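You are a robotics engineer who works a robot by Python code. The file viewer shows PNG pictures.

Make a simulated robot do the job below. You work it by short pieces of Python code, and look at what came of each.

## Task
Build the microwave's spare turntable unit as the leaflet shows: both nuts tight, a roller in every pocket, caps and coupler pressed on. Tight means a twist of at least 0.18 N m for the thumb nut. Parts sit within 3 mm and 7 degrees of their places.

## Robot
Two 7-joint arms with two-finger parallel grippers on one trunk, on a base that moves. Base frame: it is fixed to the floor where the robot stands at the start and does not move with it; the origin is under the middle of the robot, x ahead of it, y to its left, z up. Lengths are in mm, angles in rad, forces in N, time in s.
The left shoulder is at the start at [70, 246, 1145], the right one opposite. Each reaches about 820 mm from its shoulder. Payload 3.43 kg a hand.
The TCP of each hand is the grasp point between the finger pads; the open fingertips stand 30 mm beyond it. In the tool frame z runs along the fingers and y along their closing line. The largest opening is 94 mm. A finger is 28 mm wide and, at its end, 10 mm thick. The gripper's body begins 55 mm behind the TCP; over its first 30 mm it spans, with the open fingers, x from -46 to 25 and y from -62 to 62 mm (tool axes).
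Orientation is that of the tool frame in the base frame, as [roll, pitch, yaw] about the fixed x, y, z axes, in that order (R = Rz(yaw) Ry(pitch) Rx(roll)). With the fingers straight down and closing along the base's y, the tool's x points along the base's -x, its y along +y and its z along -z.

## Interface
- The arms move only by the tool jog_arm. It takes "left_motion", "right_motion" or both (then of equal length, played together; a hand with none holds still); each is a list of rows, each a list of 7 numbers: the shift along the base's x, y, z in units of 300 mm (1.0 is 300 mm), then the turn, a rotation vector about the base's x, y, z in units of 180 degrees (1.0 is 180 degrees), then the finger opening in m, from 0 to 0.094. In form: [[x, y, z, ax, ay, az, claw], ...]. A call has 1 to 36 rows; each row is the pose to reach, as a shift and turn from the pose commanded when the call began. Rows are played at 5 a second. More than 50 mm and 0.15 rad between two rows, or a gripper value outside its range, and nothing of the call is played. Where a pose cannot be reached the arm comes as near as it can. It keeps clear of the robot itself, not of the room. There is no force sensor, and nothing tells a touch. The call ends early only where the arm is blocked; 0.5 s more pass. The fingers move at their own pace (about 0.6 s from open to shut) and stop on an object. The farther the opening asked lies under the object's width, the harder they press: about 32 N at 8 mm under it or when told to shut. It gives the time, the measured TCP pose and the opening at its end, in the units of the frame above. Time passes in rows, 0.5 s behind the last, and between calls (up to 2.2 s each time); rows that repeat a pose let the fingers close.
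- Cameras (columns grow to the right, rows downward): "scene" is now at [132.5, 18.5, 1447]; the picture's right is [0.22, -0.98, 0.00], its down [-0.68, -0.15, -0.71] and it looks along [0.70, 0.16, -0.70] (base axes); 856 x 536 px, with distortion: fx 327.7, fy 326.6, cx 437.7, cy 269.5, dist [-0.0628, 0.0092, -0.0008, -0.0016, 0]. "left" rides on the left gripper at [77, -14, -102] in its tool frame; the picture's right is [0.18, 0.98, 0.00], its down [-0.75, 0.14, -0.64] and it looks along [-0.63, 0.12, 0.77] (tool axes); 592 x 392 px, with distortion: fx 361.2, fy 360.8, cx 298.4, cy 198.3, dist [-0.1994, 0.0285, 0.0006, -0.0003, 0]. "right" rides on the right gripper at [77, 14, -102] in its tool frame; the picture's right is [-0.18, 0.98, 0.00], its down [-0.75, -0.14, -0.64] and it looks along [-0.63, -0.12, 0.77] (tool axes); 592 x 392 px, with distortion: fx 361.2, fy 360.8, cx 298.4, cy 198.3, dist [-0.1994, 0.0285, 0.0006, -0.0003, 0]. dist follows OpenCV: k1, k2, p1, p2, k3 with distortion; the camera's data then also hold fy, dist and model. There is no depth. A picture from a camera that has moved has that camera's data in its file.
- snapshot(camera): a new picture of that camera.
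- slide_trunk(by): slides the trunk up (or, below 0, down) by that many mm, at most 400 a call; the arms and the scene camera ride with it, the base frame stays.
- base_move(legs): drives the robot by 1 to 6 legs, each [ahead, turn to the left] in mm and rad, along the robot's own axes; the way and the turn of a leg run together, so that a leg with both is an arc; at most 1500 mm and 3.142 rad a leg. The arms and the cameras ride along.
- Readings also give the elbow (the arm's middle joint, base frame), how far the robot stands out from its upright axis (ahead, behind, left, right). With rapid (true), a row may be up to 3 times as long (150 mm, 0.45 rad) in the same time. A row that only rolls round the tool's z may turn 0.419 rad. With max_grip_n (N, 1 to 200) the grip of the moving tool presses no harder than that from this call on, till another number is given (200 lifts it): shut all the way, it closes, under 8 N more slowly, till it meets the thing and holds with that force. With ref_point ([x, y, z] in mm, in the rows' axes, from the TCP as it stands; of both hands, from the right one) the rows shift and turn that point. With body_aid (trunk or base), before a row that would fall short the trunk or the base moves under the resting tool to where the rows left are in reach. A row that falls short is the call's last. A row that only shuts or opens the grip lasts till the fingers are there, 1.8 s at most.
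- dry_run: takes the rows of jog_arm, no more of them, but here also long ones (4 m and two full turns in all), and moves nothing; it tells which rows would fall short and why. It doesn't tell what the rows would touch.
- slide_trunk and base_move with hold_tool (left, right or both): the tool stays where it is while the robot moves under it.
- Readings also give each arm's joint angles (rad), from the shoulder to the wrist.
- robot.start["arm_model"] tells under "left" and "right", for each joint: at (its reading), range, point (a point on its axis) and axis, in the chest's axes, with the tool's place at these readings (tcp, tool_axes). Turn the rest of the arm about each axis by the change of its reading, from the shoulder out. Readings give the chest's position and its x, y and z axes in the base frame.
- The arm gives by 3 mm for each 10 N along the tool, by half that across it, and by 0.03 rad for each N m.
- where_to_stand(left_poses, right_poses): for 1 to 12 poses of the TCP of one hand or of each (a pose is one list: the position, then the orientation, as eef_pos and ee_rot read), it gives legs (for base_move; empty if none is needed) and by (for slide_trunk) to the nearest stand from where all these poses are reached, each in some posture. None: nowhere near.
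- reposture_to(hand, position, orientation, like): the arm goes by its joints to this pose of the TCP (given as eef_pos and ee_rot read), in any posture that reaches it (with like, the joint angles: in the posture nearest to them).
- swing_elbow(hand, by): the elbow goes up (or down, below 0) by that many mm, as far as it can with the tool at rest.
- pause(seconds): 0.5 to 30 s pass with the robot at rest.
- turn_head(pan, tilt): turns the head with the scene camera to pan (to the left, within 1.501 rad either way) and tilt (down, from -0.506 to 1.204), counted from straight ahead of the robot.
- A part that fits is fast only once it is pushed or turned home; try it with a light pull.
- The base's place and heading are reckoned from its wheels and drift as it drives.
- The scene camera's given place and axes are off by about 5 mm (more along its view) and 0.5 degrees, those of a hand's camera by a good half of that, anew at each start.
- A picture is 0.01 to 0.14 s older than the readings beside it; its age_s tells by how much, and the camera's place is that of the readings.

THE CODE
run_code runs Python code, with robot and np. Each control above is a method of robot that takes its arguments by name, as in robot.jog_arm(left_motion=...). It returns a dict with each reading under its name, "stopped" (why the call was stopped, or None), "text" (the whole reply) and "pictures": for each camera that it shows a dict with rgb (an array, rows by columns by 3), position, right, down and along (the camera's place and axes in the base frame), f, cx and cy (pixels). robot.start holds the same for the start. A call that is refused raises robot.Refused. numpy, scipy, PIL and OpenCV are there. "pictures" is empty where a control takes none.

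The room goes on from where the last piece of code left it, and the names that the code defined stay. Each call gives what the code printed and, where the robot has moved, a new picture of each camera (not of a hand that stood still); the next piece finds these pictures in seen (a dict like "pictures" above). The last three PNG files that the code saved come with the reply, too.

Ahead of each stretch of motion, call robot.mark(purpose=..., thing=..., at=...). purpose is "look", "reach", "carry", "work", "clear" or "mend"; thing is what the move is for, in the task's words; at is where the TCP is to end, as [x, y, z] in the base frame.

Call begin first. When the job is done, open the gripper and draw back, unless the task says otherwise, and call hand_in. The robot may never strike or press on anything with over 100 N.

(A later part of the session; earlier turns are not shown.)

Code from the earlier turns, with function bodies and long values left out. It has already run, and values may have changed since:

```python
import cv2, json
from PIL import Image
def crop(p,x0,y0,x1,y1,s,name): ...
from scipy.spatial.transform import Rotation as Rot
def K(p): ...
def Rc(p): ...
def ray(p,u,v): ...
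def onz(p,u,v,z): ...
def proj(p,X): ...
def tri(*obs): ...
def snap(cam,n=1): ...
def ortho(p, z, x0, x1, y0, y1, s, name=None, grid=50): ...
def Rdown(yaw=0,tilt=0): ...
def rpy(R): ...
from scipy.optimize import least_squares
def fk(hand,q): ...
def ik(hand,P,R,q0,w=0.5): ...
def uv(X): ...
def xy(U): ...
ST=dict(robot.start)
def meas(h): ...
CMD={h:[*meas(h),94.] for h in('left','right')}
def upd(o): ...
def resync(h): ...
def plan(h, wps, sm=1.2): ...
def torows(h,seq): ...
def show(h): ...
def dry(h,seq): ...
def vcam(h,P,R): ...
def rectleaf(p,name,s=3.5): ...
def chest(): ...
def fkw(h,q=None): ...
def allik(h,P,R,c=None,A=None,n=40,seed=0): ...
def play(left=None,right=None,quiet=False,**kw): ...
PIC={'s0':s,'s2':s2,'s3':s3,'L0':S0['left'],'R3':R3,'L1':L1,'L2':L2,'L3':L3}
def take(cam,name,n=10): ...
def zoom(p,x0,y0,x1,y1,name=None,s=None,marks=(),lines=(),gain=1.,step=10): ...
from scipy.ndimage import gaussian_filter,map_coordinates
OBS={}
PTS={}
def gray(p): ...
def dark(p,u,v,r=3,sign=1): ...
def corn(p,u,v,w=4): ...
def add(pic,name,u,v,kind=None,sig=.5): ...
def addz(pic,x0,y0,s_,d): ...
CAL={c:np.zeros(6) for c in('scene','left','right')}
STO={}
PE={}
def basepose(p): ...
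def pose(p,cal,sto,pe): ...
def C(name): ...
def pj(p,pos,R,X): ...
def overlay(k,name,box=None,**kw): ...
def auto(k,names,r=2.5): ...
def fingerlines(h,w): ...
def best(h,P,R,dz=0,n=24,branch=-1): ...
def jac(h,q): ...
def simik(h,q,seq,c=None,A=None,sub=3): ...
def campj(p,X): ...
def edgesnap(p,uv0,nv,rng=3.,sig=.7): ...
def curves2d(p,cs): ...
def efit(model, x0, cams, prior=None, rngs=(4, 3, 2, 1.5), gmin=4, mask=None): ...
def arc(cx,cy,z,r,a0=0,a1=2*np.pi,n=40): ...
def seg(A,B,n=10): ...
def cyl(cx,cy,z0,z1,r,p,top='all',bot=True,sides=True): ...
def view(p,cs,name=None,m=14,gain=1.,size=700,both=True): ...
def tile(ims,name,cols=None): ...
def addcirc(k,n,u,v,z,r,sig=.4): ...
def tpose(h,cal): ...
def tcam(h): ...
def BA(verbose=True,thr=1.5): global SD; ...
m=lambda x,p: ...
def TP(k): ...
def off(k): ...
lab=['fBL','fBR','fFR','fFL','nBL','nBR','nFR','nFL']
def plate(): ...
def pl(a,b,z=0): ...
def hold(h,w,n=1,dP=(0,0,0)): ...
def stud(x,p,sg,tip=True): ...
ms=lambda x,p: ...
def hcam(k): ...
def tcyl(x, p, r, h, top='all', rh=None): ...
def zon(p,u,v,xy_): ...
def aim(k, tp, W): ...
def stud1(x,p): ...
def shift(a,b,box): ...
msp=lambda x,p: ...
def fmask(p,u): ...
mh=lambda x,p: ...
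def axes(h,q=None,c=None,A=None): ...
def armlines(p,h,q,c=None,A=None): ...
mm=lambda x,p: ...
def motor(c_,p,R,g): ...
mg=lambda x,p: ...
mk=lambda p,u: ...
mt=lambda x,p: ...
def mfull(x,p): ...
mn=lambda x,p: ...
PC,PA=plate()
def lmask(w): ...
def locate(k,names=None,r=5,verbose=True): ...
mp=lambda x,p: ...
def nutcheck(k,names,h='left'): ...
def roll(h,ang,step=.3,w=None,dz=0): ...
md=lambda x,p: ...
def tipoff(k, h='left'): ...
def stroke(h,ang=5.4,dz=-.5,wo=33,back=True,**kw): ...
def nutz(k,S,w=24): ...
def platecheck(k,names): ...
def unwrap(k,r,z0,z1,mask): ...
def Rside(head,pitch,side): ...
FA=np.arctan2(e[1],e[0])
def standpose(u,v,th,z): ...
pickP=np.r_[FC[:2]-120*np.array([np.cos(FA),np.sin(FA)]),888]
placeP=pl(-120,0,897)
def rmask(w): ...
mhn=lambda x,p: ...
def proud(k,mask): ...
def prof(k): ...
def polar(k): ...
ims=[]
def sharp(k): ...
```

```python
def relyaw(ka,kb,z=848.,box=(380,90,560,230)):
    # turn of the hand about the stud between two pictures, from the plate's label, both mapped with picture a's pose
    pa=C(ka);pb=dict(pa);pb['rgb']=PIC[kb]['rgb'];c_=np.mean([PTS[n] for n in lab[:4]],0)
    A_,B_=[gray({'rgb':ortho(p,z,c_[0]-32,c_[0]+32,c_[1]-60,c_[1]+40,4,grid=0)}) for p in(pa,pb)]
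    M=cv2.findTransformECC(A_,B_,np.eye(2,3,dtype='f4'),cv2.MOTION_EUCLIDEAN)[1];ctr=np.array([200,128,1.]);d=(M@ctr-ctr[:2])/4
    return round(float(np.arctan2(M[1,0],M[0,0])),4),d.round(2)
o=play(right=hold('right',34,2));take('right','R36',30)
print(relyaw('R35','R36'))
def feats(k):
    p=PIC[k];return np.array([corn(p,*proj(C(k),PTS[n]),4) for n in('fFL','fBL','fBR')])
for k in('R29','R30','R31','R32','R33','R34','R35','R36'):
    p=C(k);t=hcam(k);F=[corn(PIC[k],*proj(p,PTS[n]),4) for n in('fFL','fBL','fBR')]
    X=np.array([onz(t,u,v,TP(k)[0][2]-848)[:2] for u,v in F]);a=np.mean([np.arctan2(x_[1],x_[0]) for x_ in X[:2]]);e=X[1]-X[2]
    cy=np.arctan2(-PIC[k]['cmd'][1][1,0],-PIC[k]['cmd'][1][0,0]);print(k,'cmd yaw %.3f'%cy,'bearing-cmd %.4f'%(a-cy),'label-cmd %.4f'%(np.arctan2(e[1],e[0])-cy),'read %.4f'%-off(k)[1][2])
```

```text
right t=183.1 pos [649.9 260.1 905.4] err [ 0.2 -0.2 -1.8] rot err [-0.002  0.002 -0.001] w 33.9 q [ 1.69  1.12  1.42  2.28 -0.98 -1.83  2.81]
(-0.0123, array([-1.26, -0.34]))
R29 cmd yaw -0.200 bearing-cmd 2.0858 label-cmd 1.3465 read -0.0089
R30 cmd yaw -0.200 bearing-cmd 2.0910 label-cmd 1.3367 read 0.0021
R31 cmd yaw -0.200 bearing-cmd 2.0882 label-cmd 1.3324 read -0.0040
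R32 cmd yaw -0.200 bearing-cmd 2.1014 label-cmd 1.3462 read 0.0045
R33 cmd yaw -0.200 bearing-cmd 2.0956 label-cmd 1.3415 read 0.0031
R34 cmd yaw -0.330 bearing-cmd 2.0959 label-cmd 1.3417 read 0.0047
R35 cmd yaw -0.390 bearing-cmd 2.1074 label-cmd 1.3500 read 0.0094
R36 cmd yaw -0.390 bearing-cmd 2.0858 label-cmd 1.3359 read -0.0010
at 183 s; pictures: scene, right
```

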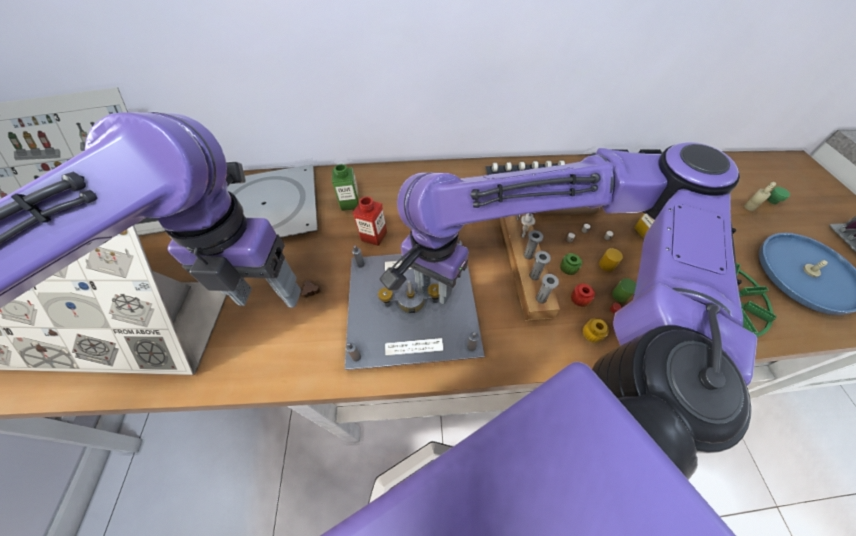

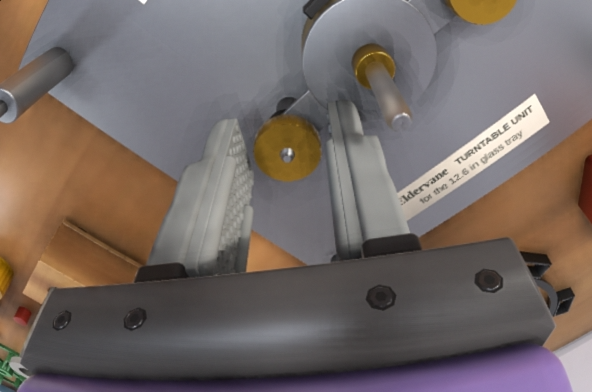

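```python
def arcend(x,y,h,legs):
    for a,t in legs:
        ch=a*np.sinc(t/2/np.pi);x+=ch*np.cos(h+t/2);y+=ch*np.sin(h+t/2);h+=t
    return x,y,h
midP=np.r_[(pickP[:2]+placeP[:2])/2,985]
for legs in ([[-230,-.79]],[[-260,-.95]],[[-40,-.6],[-200,-.2]]):
    x_,y_,h_=arcend(226.1,170,.693,legs);c=np.array([x_,y_,1104.]);A=Rot.from_euler('z',h_).as_matrix();print(legs,uv(c).round(),round(h_,2))
    for nm,P,R in(('pre',[540,400,1020],Rside(.3,.3,-1)),('pick',pickP,Rside(FA,.15,-1)),('mid',midP,Rside(.3,0,-1)),('hov',placeP+[0,0,70],Rside(PA,0,-1)),('place',placeP,Rside(PA,.03,-1))):
        S=[t for t in allik('left',P,R,c,A,12) if t[0][0]>0 and t[0][5]>0]
        print('  ',nm,[(q.round(2).tolist(),e.round().tolist(),round(float(m),2)) for q,e,m in S[:2]])
```

```text
[[-230, -0.79]] [  33.  100. 1104.] -0.1
   pre [([1.81, 1.51, 1.22, 2.48, -0.27, 1.62, -0.46], [117.0, 533.0, 1.0], 0.04), ([1.96, 1.5, 1.07, 2.48, -0.27, 1.61, -0.45], [117.0, 533.0, 4.0], 0.04)]
   pick [([1.45, 1.16, 1.16, 1.2, -0.56, 0.7, 0.53], [209.0, 500.0, -29.0], 1.17), ([1.85, 0.95, 0.42, 1.2, -0.5, 0.79, 0.89], [248.0, 475.0, 24.0], 1.11)]
   mid [([1.64, 1.4, 1.13, 2.08, -0.71, 1.34, -0.01], [147.0, 527.0, -7.0], 0.43), ([1.89, 1.37, 0.87, 2.08, -0.7, 1.36, 0.03], [152.0, 525.0, 7.0], 0.43)]
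   hov [([1.42, 0.99, 1.22, 2.37, -1.15, 2.22, -0.52], [248.0, 473.0, -38.0], 0.14), ([2.48, -0.38, 0.24, 2.37, 0.21, 1.74, 1.12], [255.0, 132.0, 193.0], 0.02)]
   place [([1.02, 0.97, 1.42, 2.24, -1.29, 2.1, -0.46], [228.0, 468.0, -102.0], 0.27), ([1.23, 0.94, 1.21, 2.24, -1.25, 2.19, -0.41], [249.0, 463.0, -74.0], 0.27)]
[[-260, -0.95]] [   5.  117. 1104.] -0.26
   pre []
   pick [([1.48, 1.33, 1.09, 1.22, -0.57, 0.7, 0.58], [163.0, 521.0, -22.0], 1.18), ([1.82, 1.24, 0.61, 1.22, -0.55, 0.75, 0.74], [181.0, 515.0, 3.0], 1.15)]
   mid [([1.68, 1.6, 1.09, 2.1, -0.72, 1.32, -0.02], [90.0, 536.0, -11.0], 0.41), ([1.72, 1.6, 1.06, 2.1, -0.72, 1.32, -0.02], [90.0, 536.0, -12.0], 0.41)]
   hov [([1.48, 1.16, 1.15, 2.4, -1.15, 2.25, -0.49], [209.0, 501.0, -25.0], 0.11), ([2.45, -0.38, 0.08, 2.4, 0.28, 1.68, 1.23], [263.0, 136.0, 188.0], 0.02)]
   place [([1.3, 1.08, 1.14, 2.27, -1.24, 2.24, -0.38], [220.0, 489.0, -55.0], 0.25), ([2.17, -0.38, 0.03, 2.27, 0.23, 1.8, 1.23], [308.0, 138.0, 128.0], 0.02)]
[[-40, -0.6], [-200, -0.2]] [  22.  155. 1104.] -0.11
   pre [([1.84, 1.26, 1.2, 2.39, -0.3, 1.79, -0.44], [182.0, 514.0, 19.0], 0.12), ([2.41, 1.08, 0.6, 2.39, -0.14, 1.69, -0.15], [189.0, 494.0, 96.0], 0.12)]
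   pick [([1.46, 1.07, 1.16, 1.22, -0.48, 0.8, 0.41], [229.0, 488.0, -30.0], 1.19), ([1.92, 0.53, -0.06, 1.22, -0.23, 0.89, 1.21], [314.0, 393.0, 58.0], 0.93)]
   mid [([1.62, 1.22, 1.16, 2.03, -0.7, 1.48, -0.08], [194.0, 509.0, -6.0], 0.49), ([2.34, 0.68, 0.2, 2.03, -0.44, 1.58, 0.49], [254.0, 423.0, 139.0], 0.49)]
   hov [([0.94, 0.81, 1.72, 2.23, -1.27, 2.14, -0.75], [251.0, 436.0, -126.0], 0.28), ([1.46, 0.78, 1.22, 2.23, -1.12, 2.34, -0.58], [293.0, 429.0, -35.0], 0.28)]
   place [([0.94, 0.78, 1.56, 2.11, -1.3, 2.12, -0.57], [252.0, 430.0, -133.0], 0.4), ([1.26, 0.74, 1.24, 2.11, -1.21, 2.27, -0.48], [288.0, 422.0, -81.0], 0.4)]
at 183 s; pictures: none, as the robot has not moved
```

```python
P=CMD['right'][0]
robot.mark(purpose="clear",thing="far thumb nut",at=[768,191,1080])
o=play(right=plan('right',[(P+[0,0,65],None,None,25),([768,191,1080],Rdown(.7),0)]),max_grip_n=200)
take('scene','s16');take('right','R37')
robot.mark(purpose="reach",thing="floor plate",at=pickP.tolist())
o=upd(robot.base_move(legs=[[-40,-.7],[-220,-.1]]));print(o['text'])
STAND=2;STO[1]=np.zeros(3)
for h in CMD: resync(h)
o=upd(robot.turn_head(pan=.45,tilt=.8))
take('scene','s17');take('left','L30');take('right','R38')
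```

```text
right t=186.0 pos [ 767.8  189.7 1079.5] err [-0.2 -1.3 -0.5] rot err [ 0.004  0.004 -0.003] w 0.1 q [ 1.94  1.27  1.64  1.94 -0.33 -2.48  1.68]
clock: 189.9
left_eef_pos: [393.6, 158.0, 1042.3]
left_ee_rot: [3.141, -0.002, -0.72]
left_width: 59.7
left_joint angles: [1.888, 0.492, 1.6, 1.831, -0.562, -2.051, -1.681]
left_elbow: [337.8, 486.9, 1188.2]
right_eef_pos: [351.8, -205.9, 1080.0]
right_ee_rot: [3.141, -0.001, 3.019]
right_width: 0.1
right_joint angles: [1.944, 1.269, 1.639, 1.941, -0.33, -2.484, 1.688]
right_elbow: [78.0, -360.3, 1146.0]
trunk travel left (down, up): [-684.0, 156.0]
robot x, y, heading: [-28.5, 177.0, -0.132]
stands out: [519.0, 272.0, 415.0, 582.0]
chest position: [-29.1, 176.0, 1104.1]
chest axes: [[0.9915, -0.1297, 0.0013], [0.1297, 0.9915, 0.0002], [-0.0013, 0.0, 1.0]]
head pan, tilt: [-0.552, 0.949]
at 192 s; pictures: scene, right, left
```

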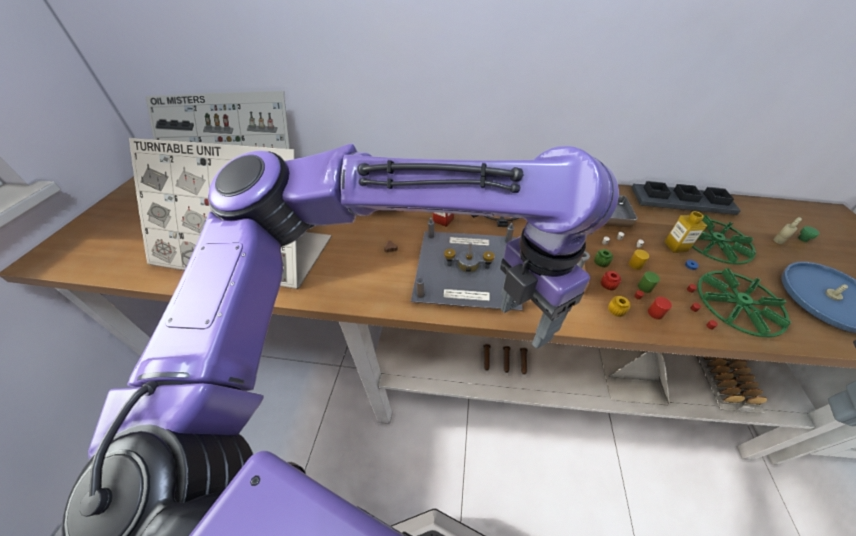

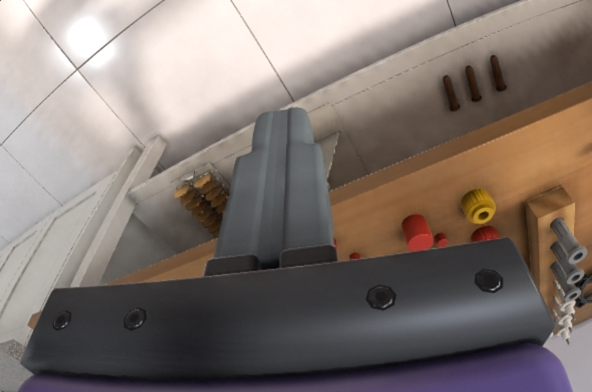

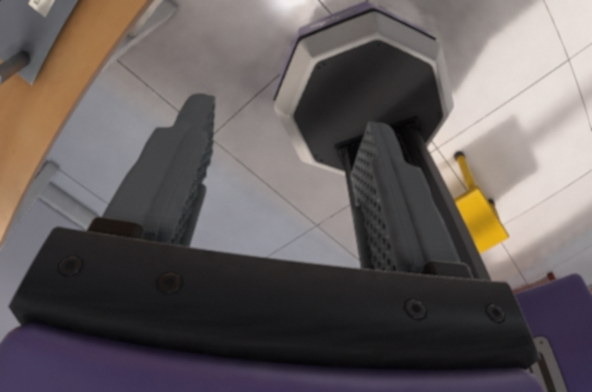

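```python
def applyT(s_):
    global PC,PA
    Z=Rot.from_euler('z',s_[2]).as_matrix();c0=np.array([400,200,0.])
    for n in PTS: PTS[n]=Z@(PTS[n]-c0)+c0+np.r_[s_[:2],0]
    for t in STO:
        if t!=STAND: STO[t]=np.r_[Z[:2,:2]@STO[t][:2]+s_[:2],STO[t][2]+s_[2]]
    PC,PA=plate()
def restand(pics):
    ob={k:[(n,OBS[kk,n]) for kk,n in OBS if kk==k and n in PTS] for k in pics};c0=np.array([400,200,0.])
    def f(x):
        Z=Rot.from_euler('z',x[2]).as_matrix();r=[]
        for i,k in enumerate(pics):
            p=PIC[k];X=(np.array([PTS[n] for n,_ in ob[k]])-c0)@Z.T+c0+np.r_[x[:2],0];o_=np.array([q for _,q in ob[k]]);e=x[3+6*i:9+6*i]
            r+=[((pj(p,*pose(p,CAL[p['cam']],np.zeros(3),e),X)-o_[:,:2])/o_[:,2:]).ravel(),e/np.array([.7]*3+[.0013]*3)]
        return np.concatenate(r+[x[:3]/[30,30,.05]])
    s_=least_squares(f,np.zeros(3+6*len(pics)),x_scale=[1,1,.002]+[1,1,1,.002,.002,.002]*len(pics),loss='soft_l1')
    for i,k in enumerate(pics): PE[k]=s_.x[3+6*i:9+6*i]
    applyT(s_.x[:3]);print('stand shift',s_.x[:3],'rms',np.sqrt((s_.fun**2).mean()).round(2),PC,PA)
overlay('s17','a.png',(380,200,720,330));
```

```text
at 192 s; pictures: a.png
```

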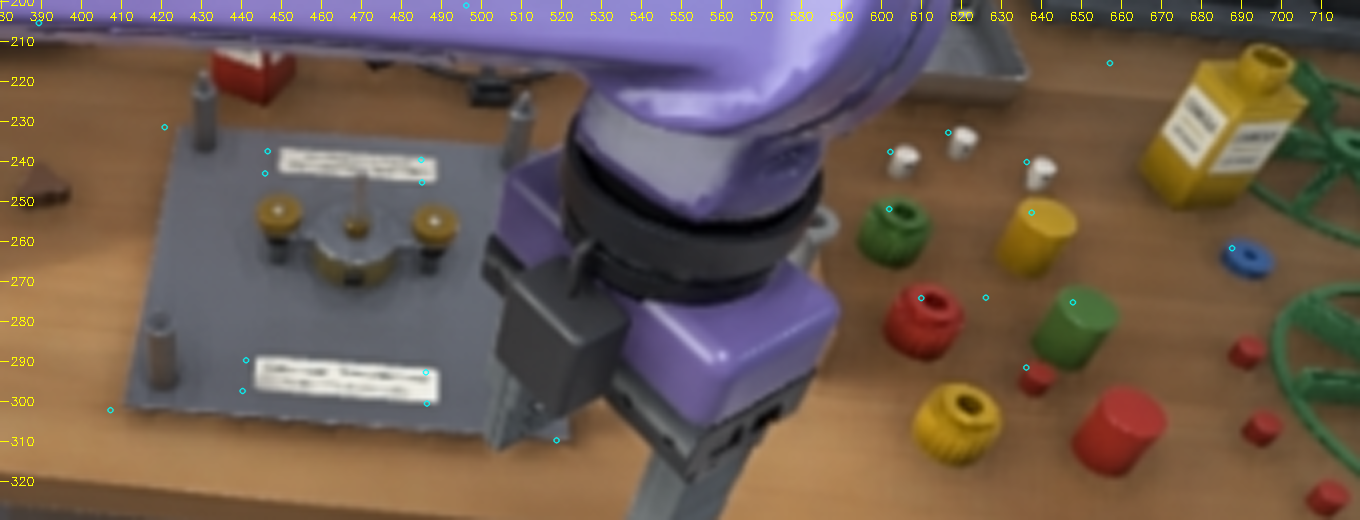

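```python
addz('s17',380,200,4,dict(fBL=(279,148,'c'),fBR=(437,158,'c'),fFR=(437,181,'c'),fFL=(277,170,'c'),nBL=(256,355,'c'),nBR=(439,369,'c'),nFR=(439,403,'c'),nFL=(254,388,'c')))
for n,(u,v) in dict(w3=(606,238.6),w2=(620.5,234),w1=(640.3,241.7)).items(): OBS['s17',n]=(u,v,.7)
restand(['s17'])
FC=PTS['hC'].copy();e=(PTS['hBL']+PTS['hBR']-PTS['hFL']-PTS['hFR']);FA=np.arctan2(e[1],e[0]);print(FC,FA,PTS['lTR'],PTS['lBR'])
c,A=chest();q0=np.array(ST['left_joint angles'])
P=np.array([600,470,1000.]);R=Rside(FA,.3,-1)
q1,e=ik('left',A.T@(P-c),A.T@R,np.array([1.7,1.1,1.2,2.1,-.4,1.5,-.1]));print(q1,e)
for t in np.linspace(0,1,9):
    p,r,pts=fkw('left',q0+t*(q1-q0));print('  ',p.round(),r[:,2].round(2),pts[3].round())
```

```text
stand shift [ 2.427 -2.932 -0.016] rms 0.3 [643.712 296.221 847.945] 0.2163875211459387
[858.269 687.227 860.942] 0.38302264925321783 [ 605.747  666.445 1103.702] [455.893 647.003 846.015]
[ 1.778  1.248  1.2    2.107 -0.232  1.575 -0.347] 0.0005326975311783223
   [ 395.  158. 1041.] [-0. -0. -1.] [ 340.  487. 1189.]
   [ 370.  125. 1037.] [-0.23 -0.33 -0.92] [ 334.  513. 1181.]
   [ 375.   93. 1058.] [-0.28 -0.66 -0.7 ] [ 325.  538. 1172.]
   [ 415.   79. 1090.] [-0.12 -0.9  -0.41] [ 314.  562. 1163.]
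   [ 480.   98. 1117.] [ 0.19 -0.97 -0.16] [ 300.  585. 1154.]
   [ 554.  156. 1124.] [ 0.56 -0.83  0.  ] [ 284.  606. 1144.]
   [ 610.  248. 1105.] [ 0.86 -0.5   0.02] [ 266.  626. 1135.]
   [ 630.  361. 1061.] [ 0.99 -0.07 -0.09] [ 246.  643. 1126.]
   [ 600.  470. 1000.] [ 0.89  0.36 -0.3 ] [ 224.  659. 1118.]
at 192 s; pictures: none, as the robot has not moved
```

```python
o=upd(robot.reposture_to(hand='left',position=P.tolist(),orientation=rpy(R),like=q1.tolist()))
CMD['left']=[P,R,CMD['left'][2]];show('left')
take('scene','s18');take('left','L31')
Image.fromarray(np.rot90(PIC['L31']['rgb'],-1).copy()).resize((588,888)).save('a.png')
```

```text
left t=196.2 pos [600.4 469.3 999.6] err [ 0.4 -0.7 -0.4] rot err [ 0.     0.001 -0.   ] w 59.7 q [ 1.79  1.24  1.18  2.11 -0.24  1.57 -0.34]
at 196 s; pictures: scene, left, a.png
```

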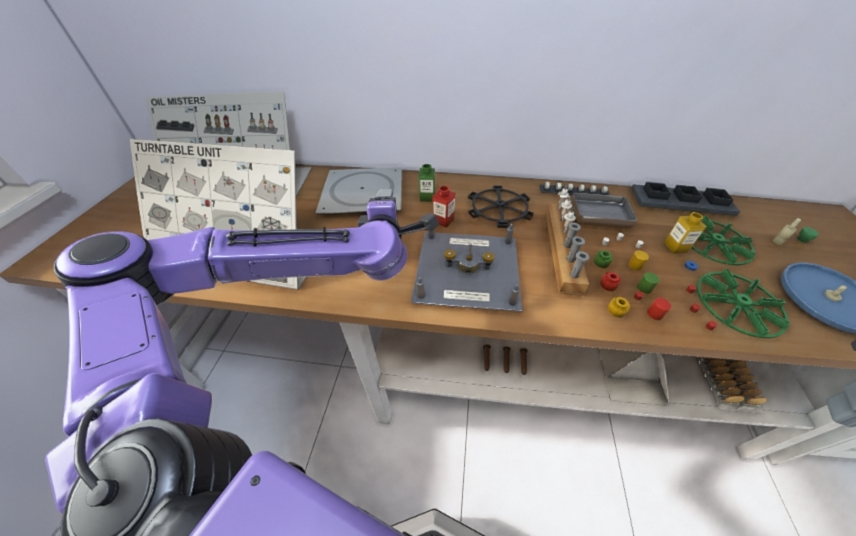

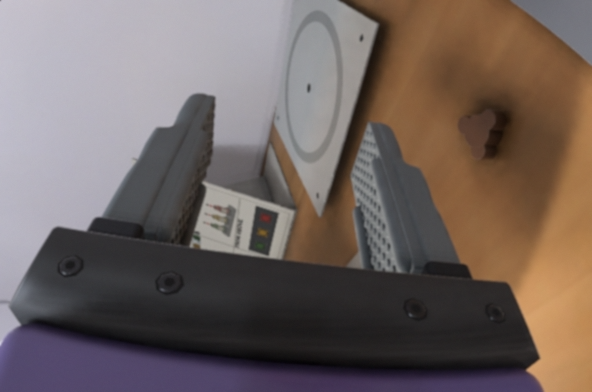

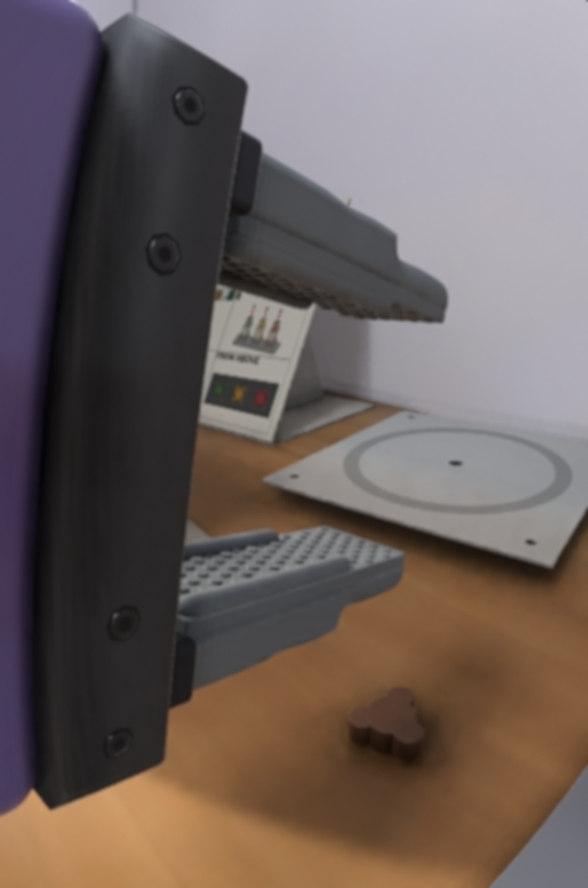

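```python
def onplane(p,u,v,ax,val):
    o_,d=ray(p,u,v);return o_+d*(val-o_[ax])/d[ax]
t=tcam('left')
print('rail',[onplane(t,u,v,0,25).round(1) for u,v in[(54,227),(10,304),(507,282),(540,358)]])
print('finger w94',[onplane(t,u,v,0,14).round(1) for u,v in[(424,131),(441,163),(447,171),(462,175),(480,215),(505,268),(520,270),(533,297)]])
auto('L31',['hFL','hFR','hC','hBL'],r=6);auto('s18',['bFL','fBL','fBR','fFR','fFL','nBL','nBR','nFR','nFL','hFL','hFR','hBL','hC','ring'])
BA(1);PC,PA=plate();print({n:PTS[n].round(1) for n in('hFL','hFR','hC','hBL','hBR')},PC,PA)
FC=np.mean([PTS[n] for n in('hFL','hFR','hBL','hBR')],0);e=(PTS['hBL']+PTS['hBR']-PTS['hFL']-PTS['hFR']);FA=np.arctan2(e[1],e[0]);print(FC,FA)
def fp(a,b,z): return np.array([FC[0]+a*np.cos(FA)-b*np.sin(FA),FC[1]+a*np.sin(FA)+b*np.cos(FA),z])
zoom('L31',260,0,400,230,'a.png',gain=1.6,lines=[campj(C('L31'),seg(fp(-120,-120,z),fp(-120,120,z))) for z in(FC[2],840.3)]);
```

```text
rail [array([ 25. , -46.1, -57.3]), array([ 25. , -46. , -74.9]), array([ 25. ,  45.6, -57. ]), array([ 25. ,  45.9, -75.4])]
finger w94 [array([14. , 55.2, 30. ]), array([14. , 54.9,  6.2]), array([14. , 55.7,  1.4]), array([14. , 61.7,  0.6]), array([ 14. ,  59.9, -21. ]), array([ 14. ,  59.2, -42.6]), array([ 14. ,  64.6, -42.9]), array([ 14. ,  64.5, -52.2])]
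drop s18 hFR [1.3 4.9]
drop s18 hBL [-0.8 -5.1]
drop s18 ring [0.  3.3]
scene [ 2.1 -0.1 -2.3 -5.3  2.5  2. ] +- [1.  1.2 0.8 1.5 1.3 0.9]
left [ 4.5  0.8  3.5  1.2 -1.6  1.2] +- [0.2 0.4 0.5 1.  0.9 0.8]
right [ 3.8 -1.4  5.1 -2.   8.  -1.6] +- [0.2 0.4 0.5 1.3 1.2 0.9]
stands {0: array([-1.699, -0.447, -0.004]), 1: array([ 2.309, -3.117, -0.015])} finger [13.79  0.95 29.92 -0.09] rms [np.float64(0.48), np.float64(0.5)]
L3 8 rms 0.44 [-0.   0.3  0.2  0.5  0.2 -0.4] [('bFL', [1.6, 0.2])]
L31 4 rms 0.97 [ 0.   0.  -0.1 -0.5  0.3  0. ] [('hBL', [2.7, -0.1])]
{'hFL': array([728.3, 743.1, 861.1]), 'hFR': array([802.9, 557.5, 861.1]), 'hC': array([858. , 687.3, 861.1]), 'hBL': array([914.4, 818.4, 861.2]), 'hBR': array([988.5, 632.5, 861.1])} [643.558 296.28  848.085] 0.21730378342860365
[858.541 687.889 861.149] 0.384326498075448
at 196 s; pictures: a.png
```

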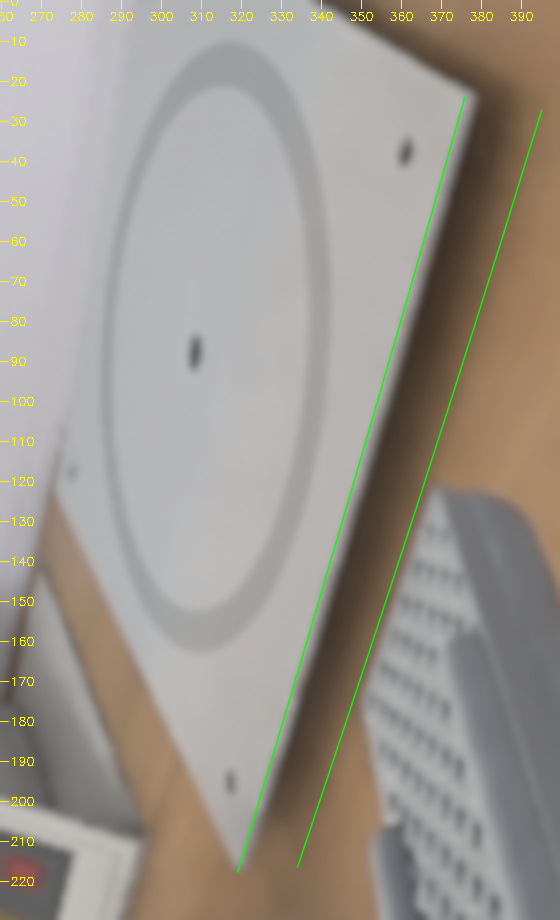

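```python
Rk=Rside(FA,.15,-1)
T0=fp(-120-45,0,890)
o=play(left=plan('left',[(fp(-120-75,-25,950),Rside(FA,.2,-1),54,35),(T0+[0,0,12],Rk,52,22),(T0,None,None,10)]))
take('left','L32');take('scene','s19');p=C('L32');print(off('L32'))
L_=[campj(p,seg(fp(a,-120,z),fp(a,120,z))) for a,z in((-120,FC[2]),(-120,840.3),(-85,840.3))]
a=zoom(p,200,0,400,270,s=4,gain=1.8);b=zoom(p,200,0,400,270,s=4,gain=1.8,lines=L_);tile([a,b],'a.png')
```

```text
left t=198.8 pos [707.7 625.8 889.3] err [ 2.1 -0.2 -0.7] rot err [-0.001 -0.     0.002] w 52.6 q [ 1.51  1.12  1.1   1.4  -0.49  0.96  0.33]
(array([-2.079,  0.991, -0.132]), array([ 0.004,  0.   , -0.004]))
at 199 s; pictures: scene, left, a.png
```

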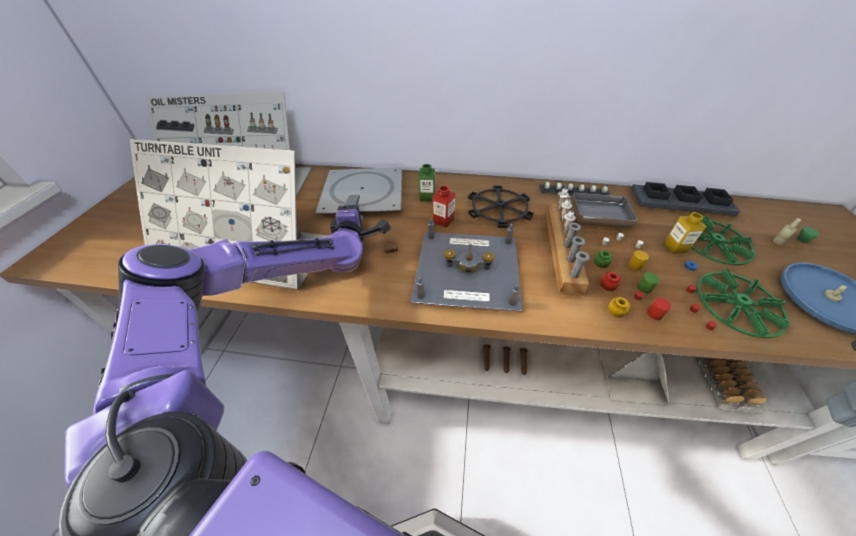

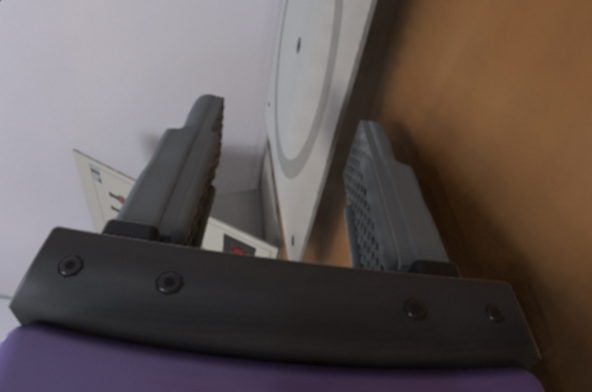

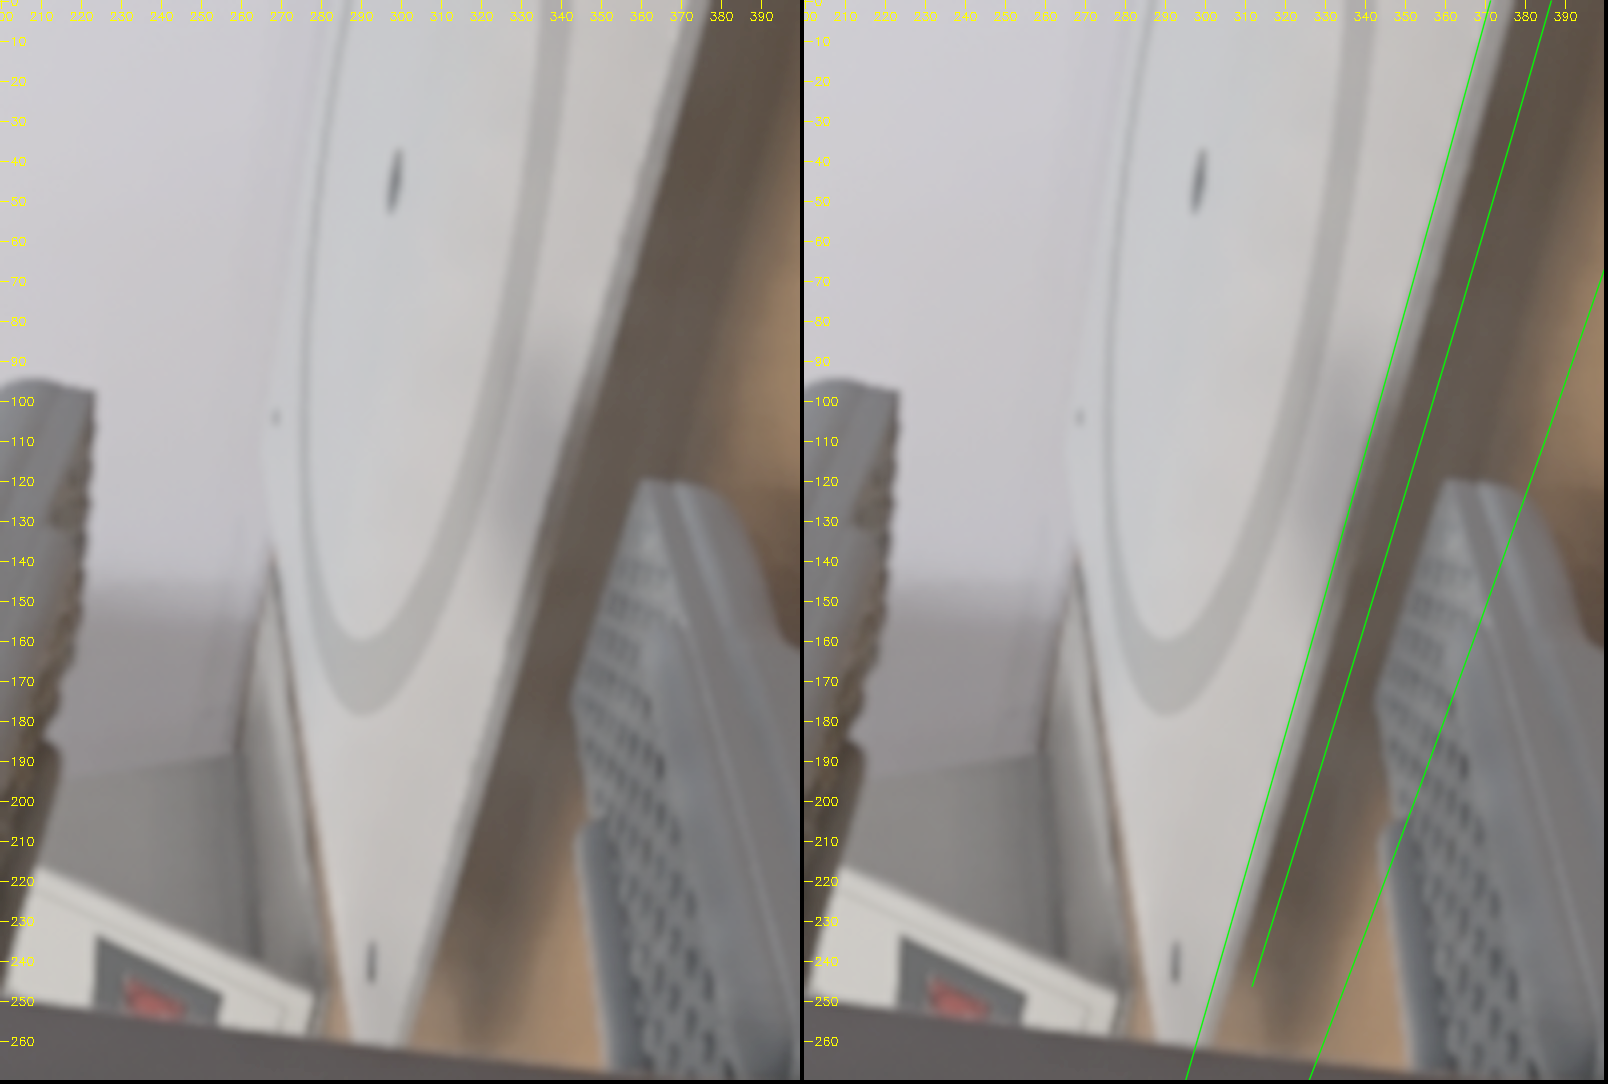

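```python
T1=aim('L32',[0,0,0],fp(-120-40,0,883));T2=aim('L32',[0,0,0],fp(-120+2,0,883))
o=play(left=plan('left',[(T1,None,None,6),(T2,None,None,10)],sm=.7))
take('left','L33');p=C('L33');print(off('L33'),TP('L33')[0],fp(-118,0,883))
L_=[campj(p,seg(fp(a,-120,z),fp(a,120,z))) for a,z in((-120,FC[2]),(-120,840.3))]+[campj(p,arc(*FC,5))]
zoom(p,220,0,460,280,'a.png',s=3,gain=1.6,lines=L_);
```

```text
left t=200.8 pos [747.8 643.4 882.5] err [ 0.7 -1.2 -0.4] rot err [-0.001 -0.     0.002] w 52.6 q [ 1.46  0.99  1.12  1.13 -0.44  0.8   0.44]
(array([-0.93 ,  0.943, -0.398]), array([ 0.002,  0.001, -0.003])) [747.999 643.694 883.266] [749.149 643.646 883.   ]
at 201 s; pictures: scene, left, a.png
```

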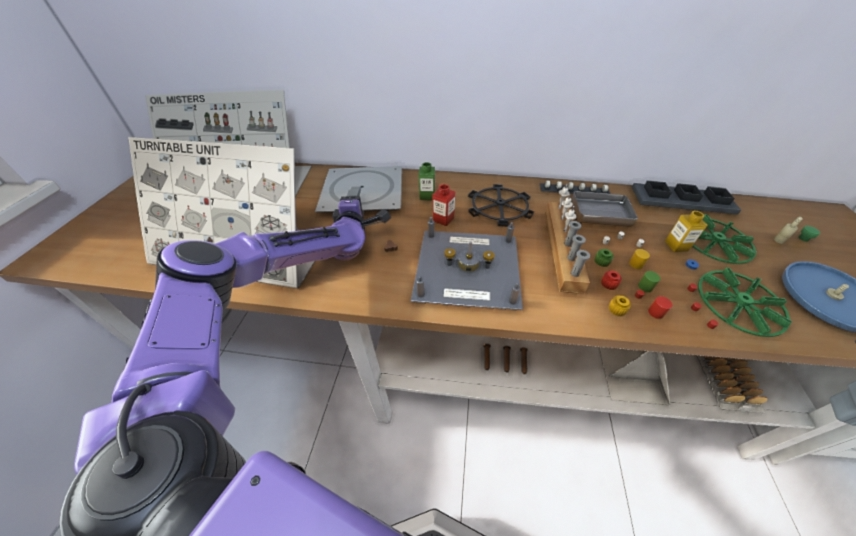

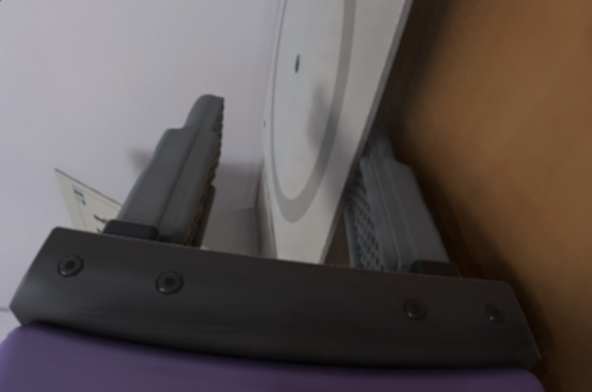

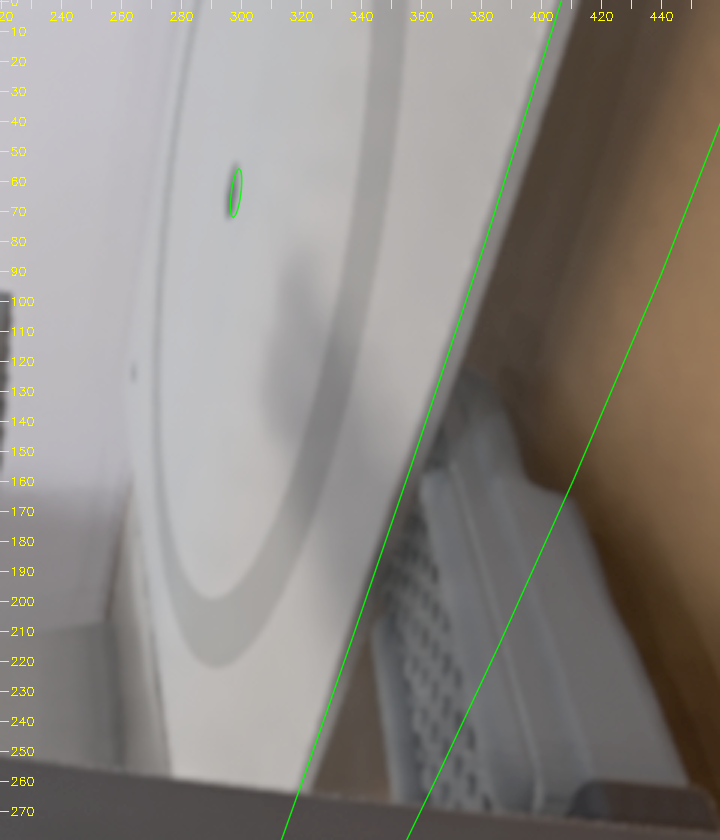

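```python
print('lip',onplane(tcam('left'),359.5,158,0,14),onplane(tcam('left'),344,207,0,-14))
robot.mark(purpose="carry",thing="floor plate",at=pl(-120,0,897).tolist())
P,R,_=CMD['left'];b=-np.array([np.cos(FA),np.sin(FA),0])
seq=[(P+b*1.5*(i+1)/6+[0,0,2.*(i+1)/6],Rside(FA,.15-.035*(i+1)/6,-1),52-8.6*(i+1)) for i in range(6)]
seq+=[(seq[-1][0],seq[-1][1],0)]*2
o=play(left=seq)
take('left','L34')
P=CMD['left'][0]
o=play(left=plan('left',[(P+b*3+[0,0,12],Rside(FA,.0,-1),0,4),(P+b*8+[0,0,35],None,0,10)]))
take('left','L35');take('scene','s20')
tile([zoom(k,200,0,460,280,s=2,gain=1.6) for k in('L34','L35')],'a.png')
```

```text
lip [14.    22.63  -0.063] [-14.     25.524   7.302]
left t=203.4 pos [745.8 645.9 884.4] err [ 0.1  1.8 -0.5] rot err [-0.006  0.013  0.001] w 2.8 q [ 1.46  1.    1.12  1.14 -0.48  0.82  0.45]
left t=205.2 pos [739.  640.7 920. ] err [ 0.7 -0.4  0.1] rot err [-0.005  0.001  0.   ] w 2.8 q [ 1.5   1.04  1.11  1.23 -0.64  0.95  0.47]
at 205 s; pictures: scene, left, a.png
```

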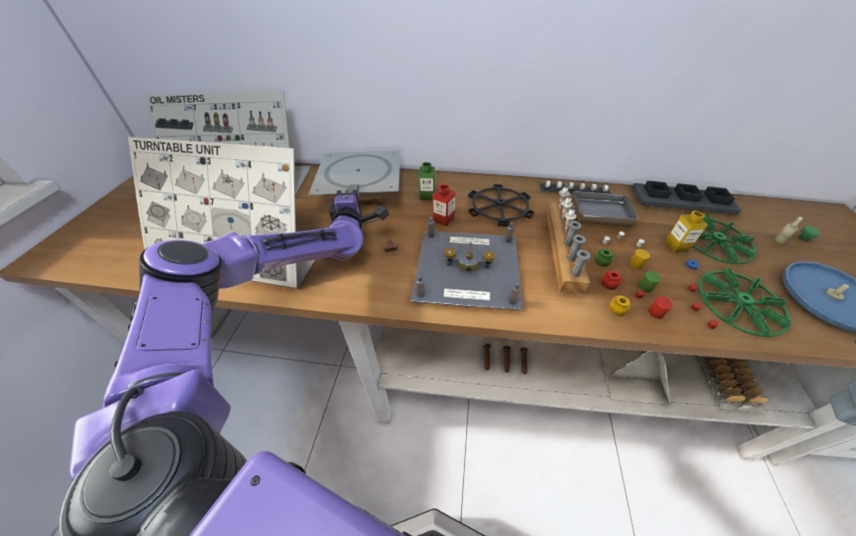

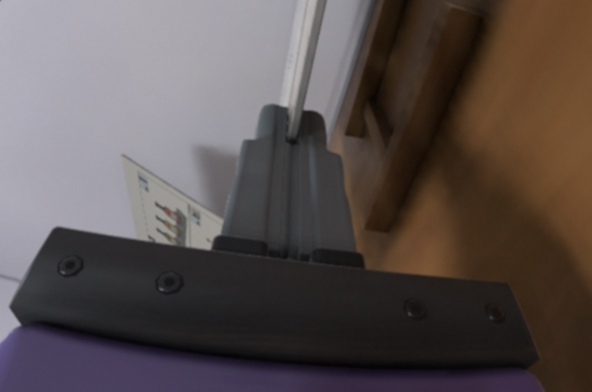

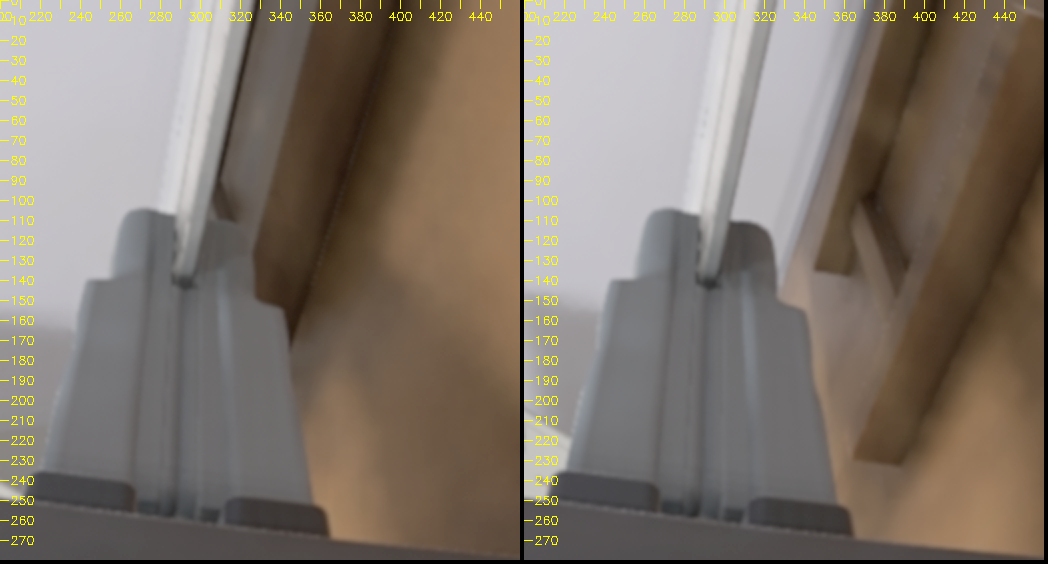

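```python
def vcam(h,P,R):
    t=tcam(h);p=dict(t);M=R@Rc(t);p.update(position=P+R@t['position'],right=M[:,0],down=M[:,1],along=M[:,2]);return p
ims=[]
for Pv,yw,tl in(([575,150,1115],.85,.12),([600,120,1110],1.25,.1),([560,170,1120],.6,.14)):
    v=vcam('right',np.array(Pv,float),Rdown(yw,tl));v['rgb']=PIC['R4']['rgb']
    L_=[campj(v,np.vstack([seg(pl(*a,915),pl(*b,915)) for a,b in(((-120,-120),(120,-120)),((120,-120),(120,120)),((120,120),(-120,120)),((-120,120),(-120,-120)))]))]
    ims.append(zoom(v,0,0,592,300,s=1,lines=L_,step=50,marks=[campj(v,pl(a,b,915))[0] for a,b in((0,0),(100,100),(100,-100),(-100,100),(-100,-100))]))
    c,A=chest();print([(q.round(2).tolist(),round(float(m),2)) for q,e,m in allik('right',Pv,Rdown(yw,tl),c+[0,0,65],A,8) if q[5]<0 and q[0]>0][:1])
tile(ims,'a.png',2)
zoom('s20',300,140,410,205,'b.png',s=8,gain=1.1);print(ST['chest position'])
```

```text
[([1.91, -0.11, 1.37, 0.72, -0.54, -1.89, 0.44], 0.3)]
[([1.8, -0.26, 1.61, 0.3, -0.69, -2.11, -0.08], 0.14)]
[([1.97, -0.09, 1.33, 0.83, -0.55, -1.82, 0.74], 0.31)]
[-28.0, 175.7, 1101.5]
at 205 s; pictures: a.png, b.png
```

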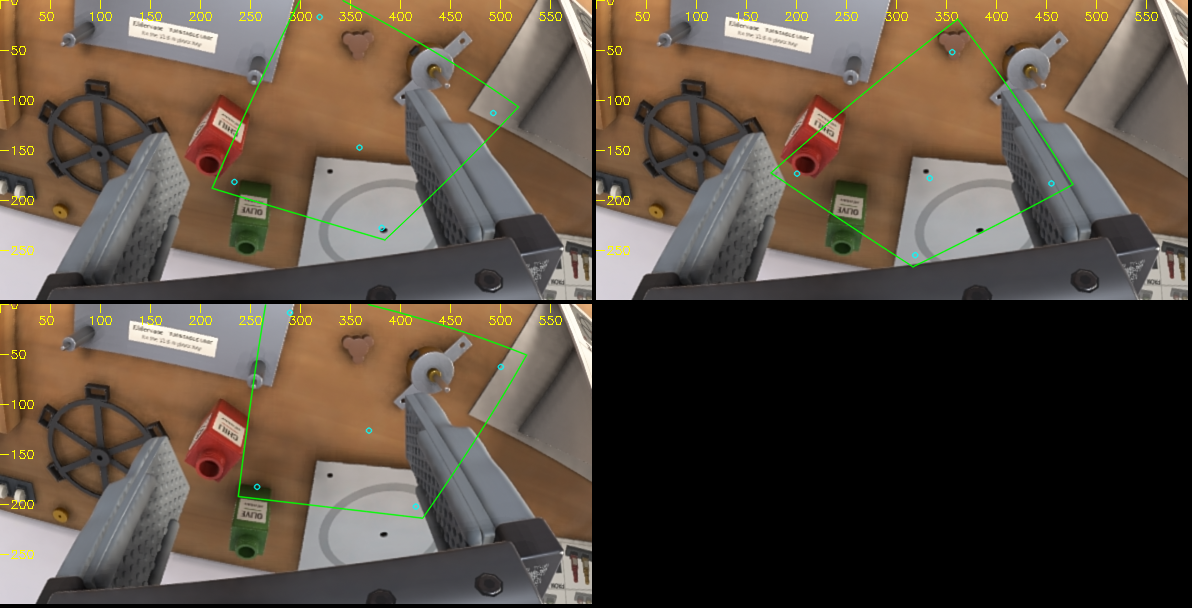

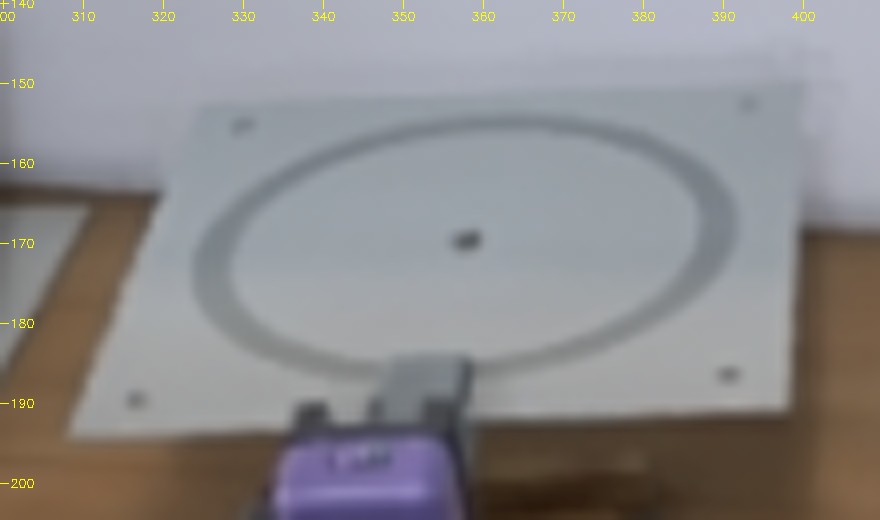

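```python
o=upd(robot.slide_trunk(by=65))
for h in CMD: CMD[h][0]=CMD[h][0]+[0,0,65]
show('left');show('right');resync('right')
Pv=np.array([578,150,1115.]);Rv=Rdown(.88,.12)
Ph=pl(-120,0,985);P=CMD['left'][0]
sl=plan('left',[(P+(Ph-P)*.28,Rside(FA-.04,0,-1),0,18)],sm=2.5)
sr=plan('right',[(Pv,Rv,94)])
o=play(left=sl,right=sr)
take('right','R39');take('scene','s21');take('left','L36')
overlay('R39','a.png',(150,0,592,280));
```

```text
left t=206.7 pos [738.3 641.  984.4] err [ 0.  -0.1 -0.5] rot err [-0.005  0.001  0.   ] w 2.8 q [ 1.48  1.05  1.13  1.23 -0.65  0.94  0.47]
right t=206.7 pos [ 355.  -205.6 1143.8] err [ 3.2  0.3 -1.2] rot err [-0.002  0.001  0.   ] w 0.1 q [ 1.95  1.27  1.63  1.94 -0.33 -2.48  1.69]
left t=210.3 pos [679.2 537.3 984.4] err [ 0.3  0.  -0.5] rot err [ 0.002 -0.001  0.002] w 2.8 q [ 1.5   1.11  1.13  1.64 -0.72  1.31  0.2 ]
right t=210.3 pos [ 575.9  151.7 1115.5] err [-2.1  1.7  0.5] rot err [ 0.002  0.002 -0.001] w 94.1 q [ 1.67 -0.12  1.93  0.72 -0.98 -2.18  0.59]
at 210 s; pictures: scene, right, left, a.png
```

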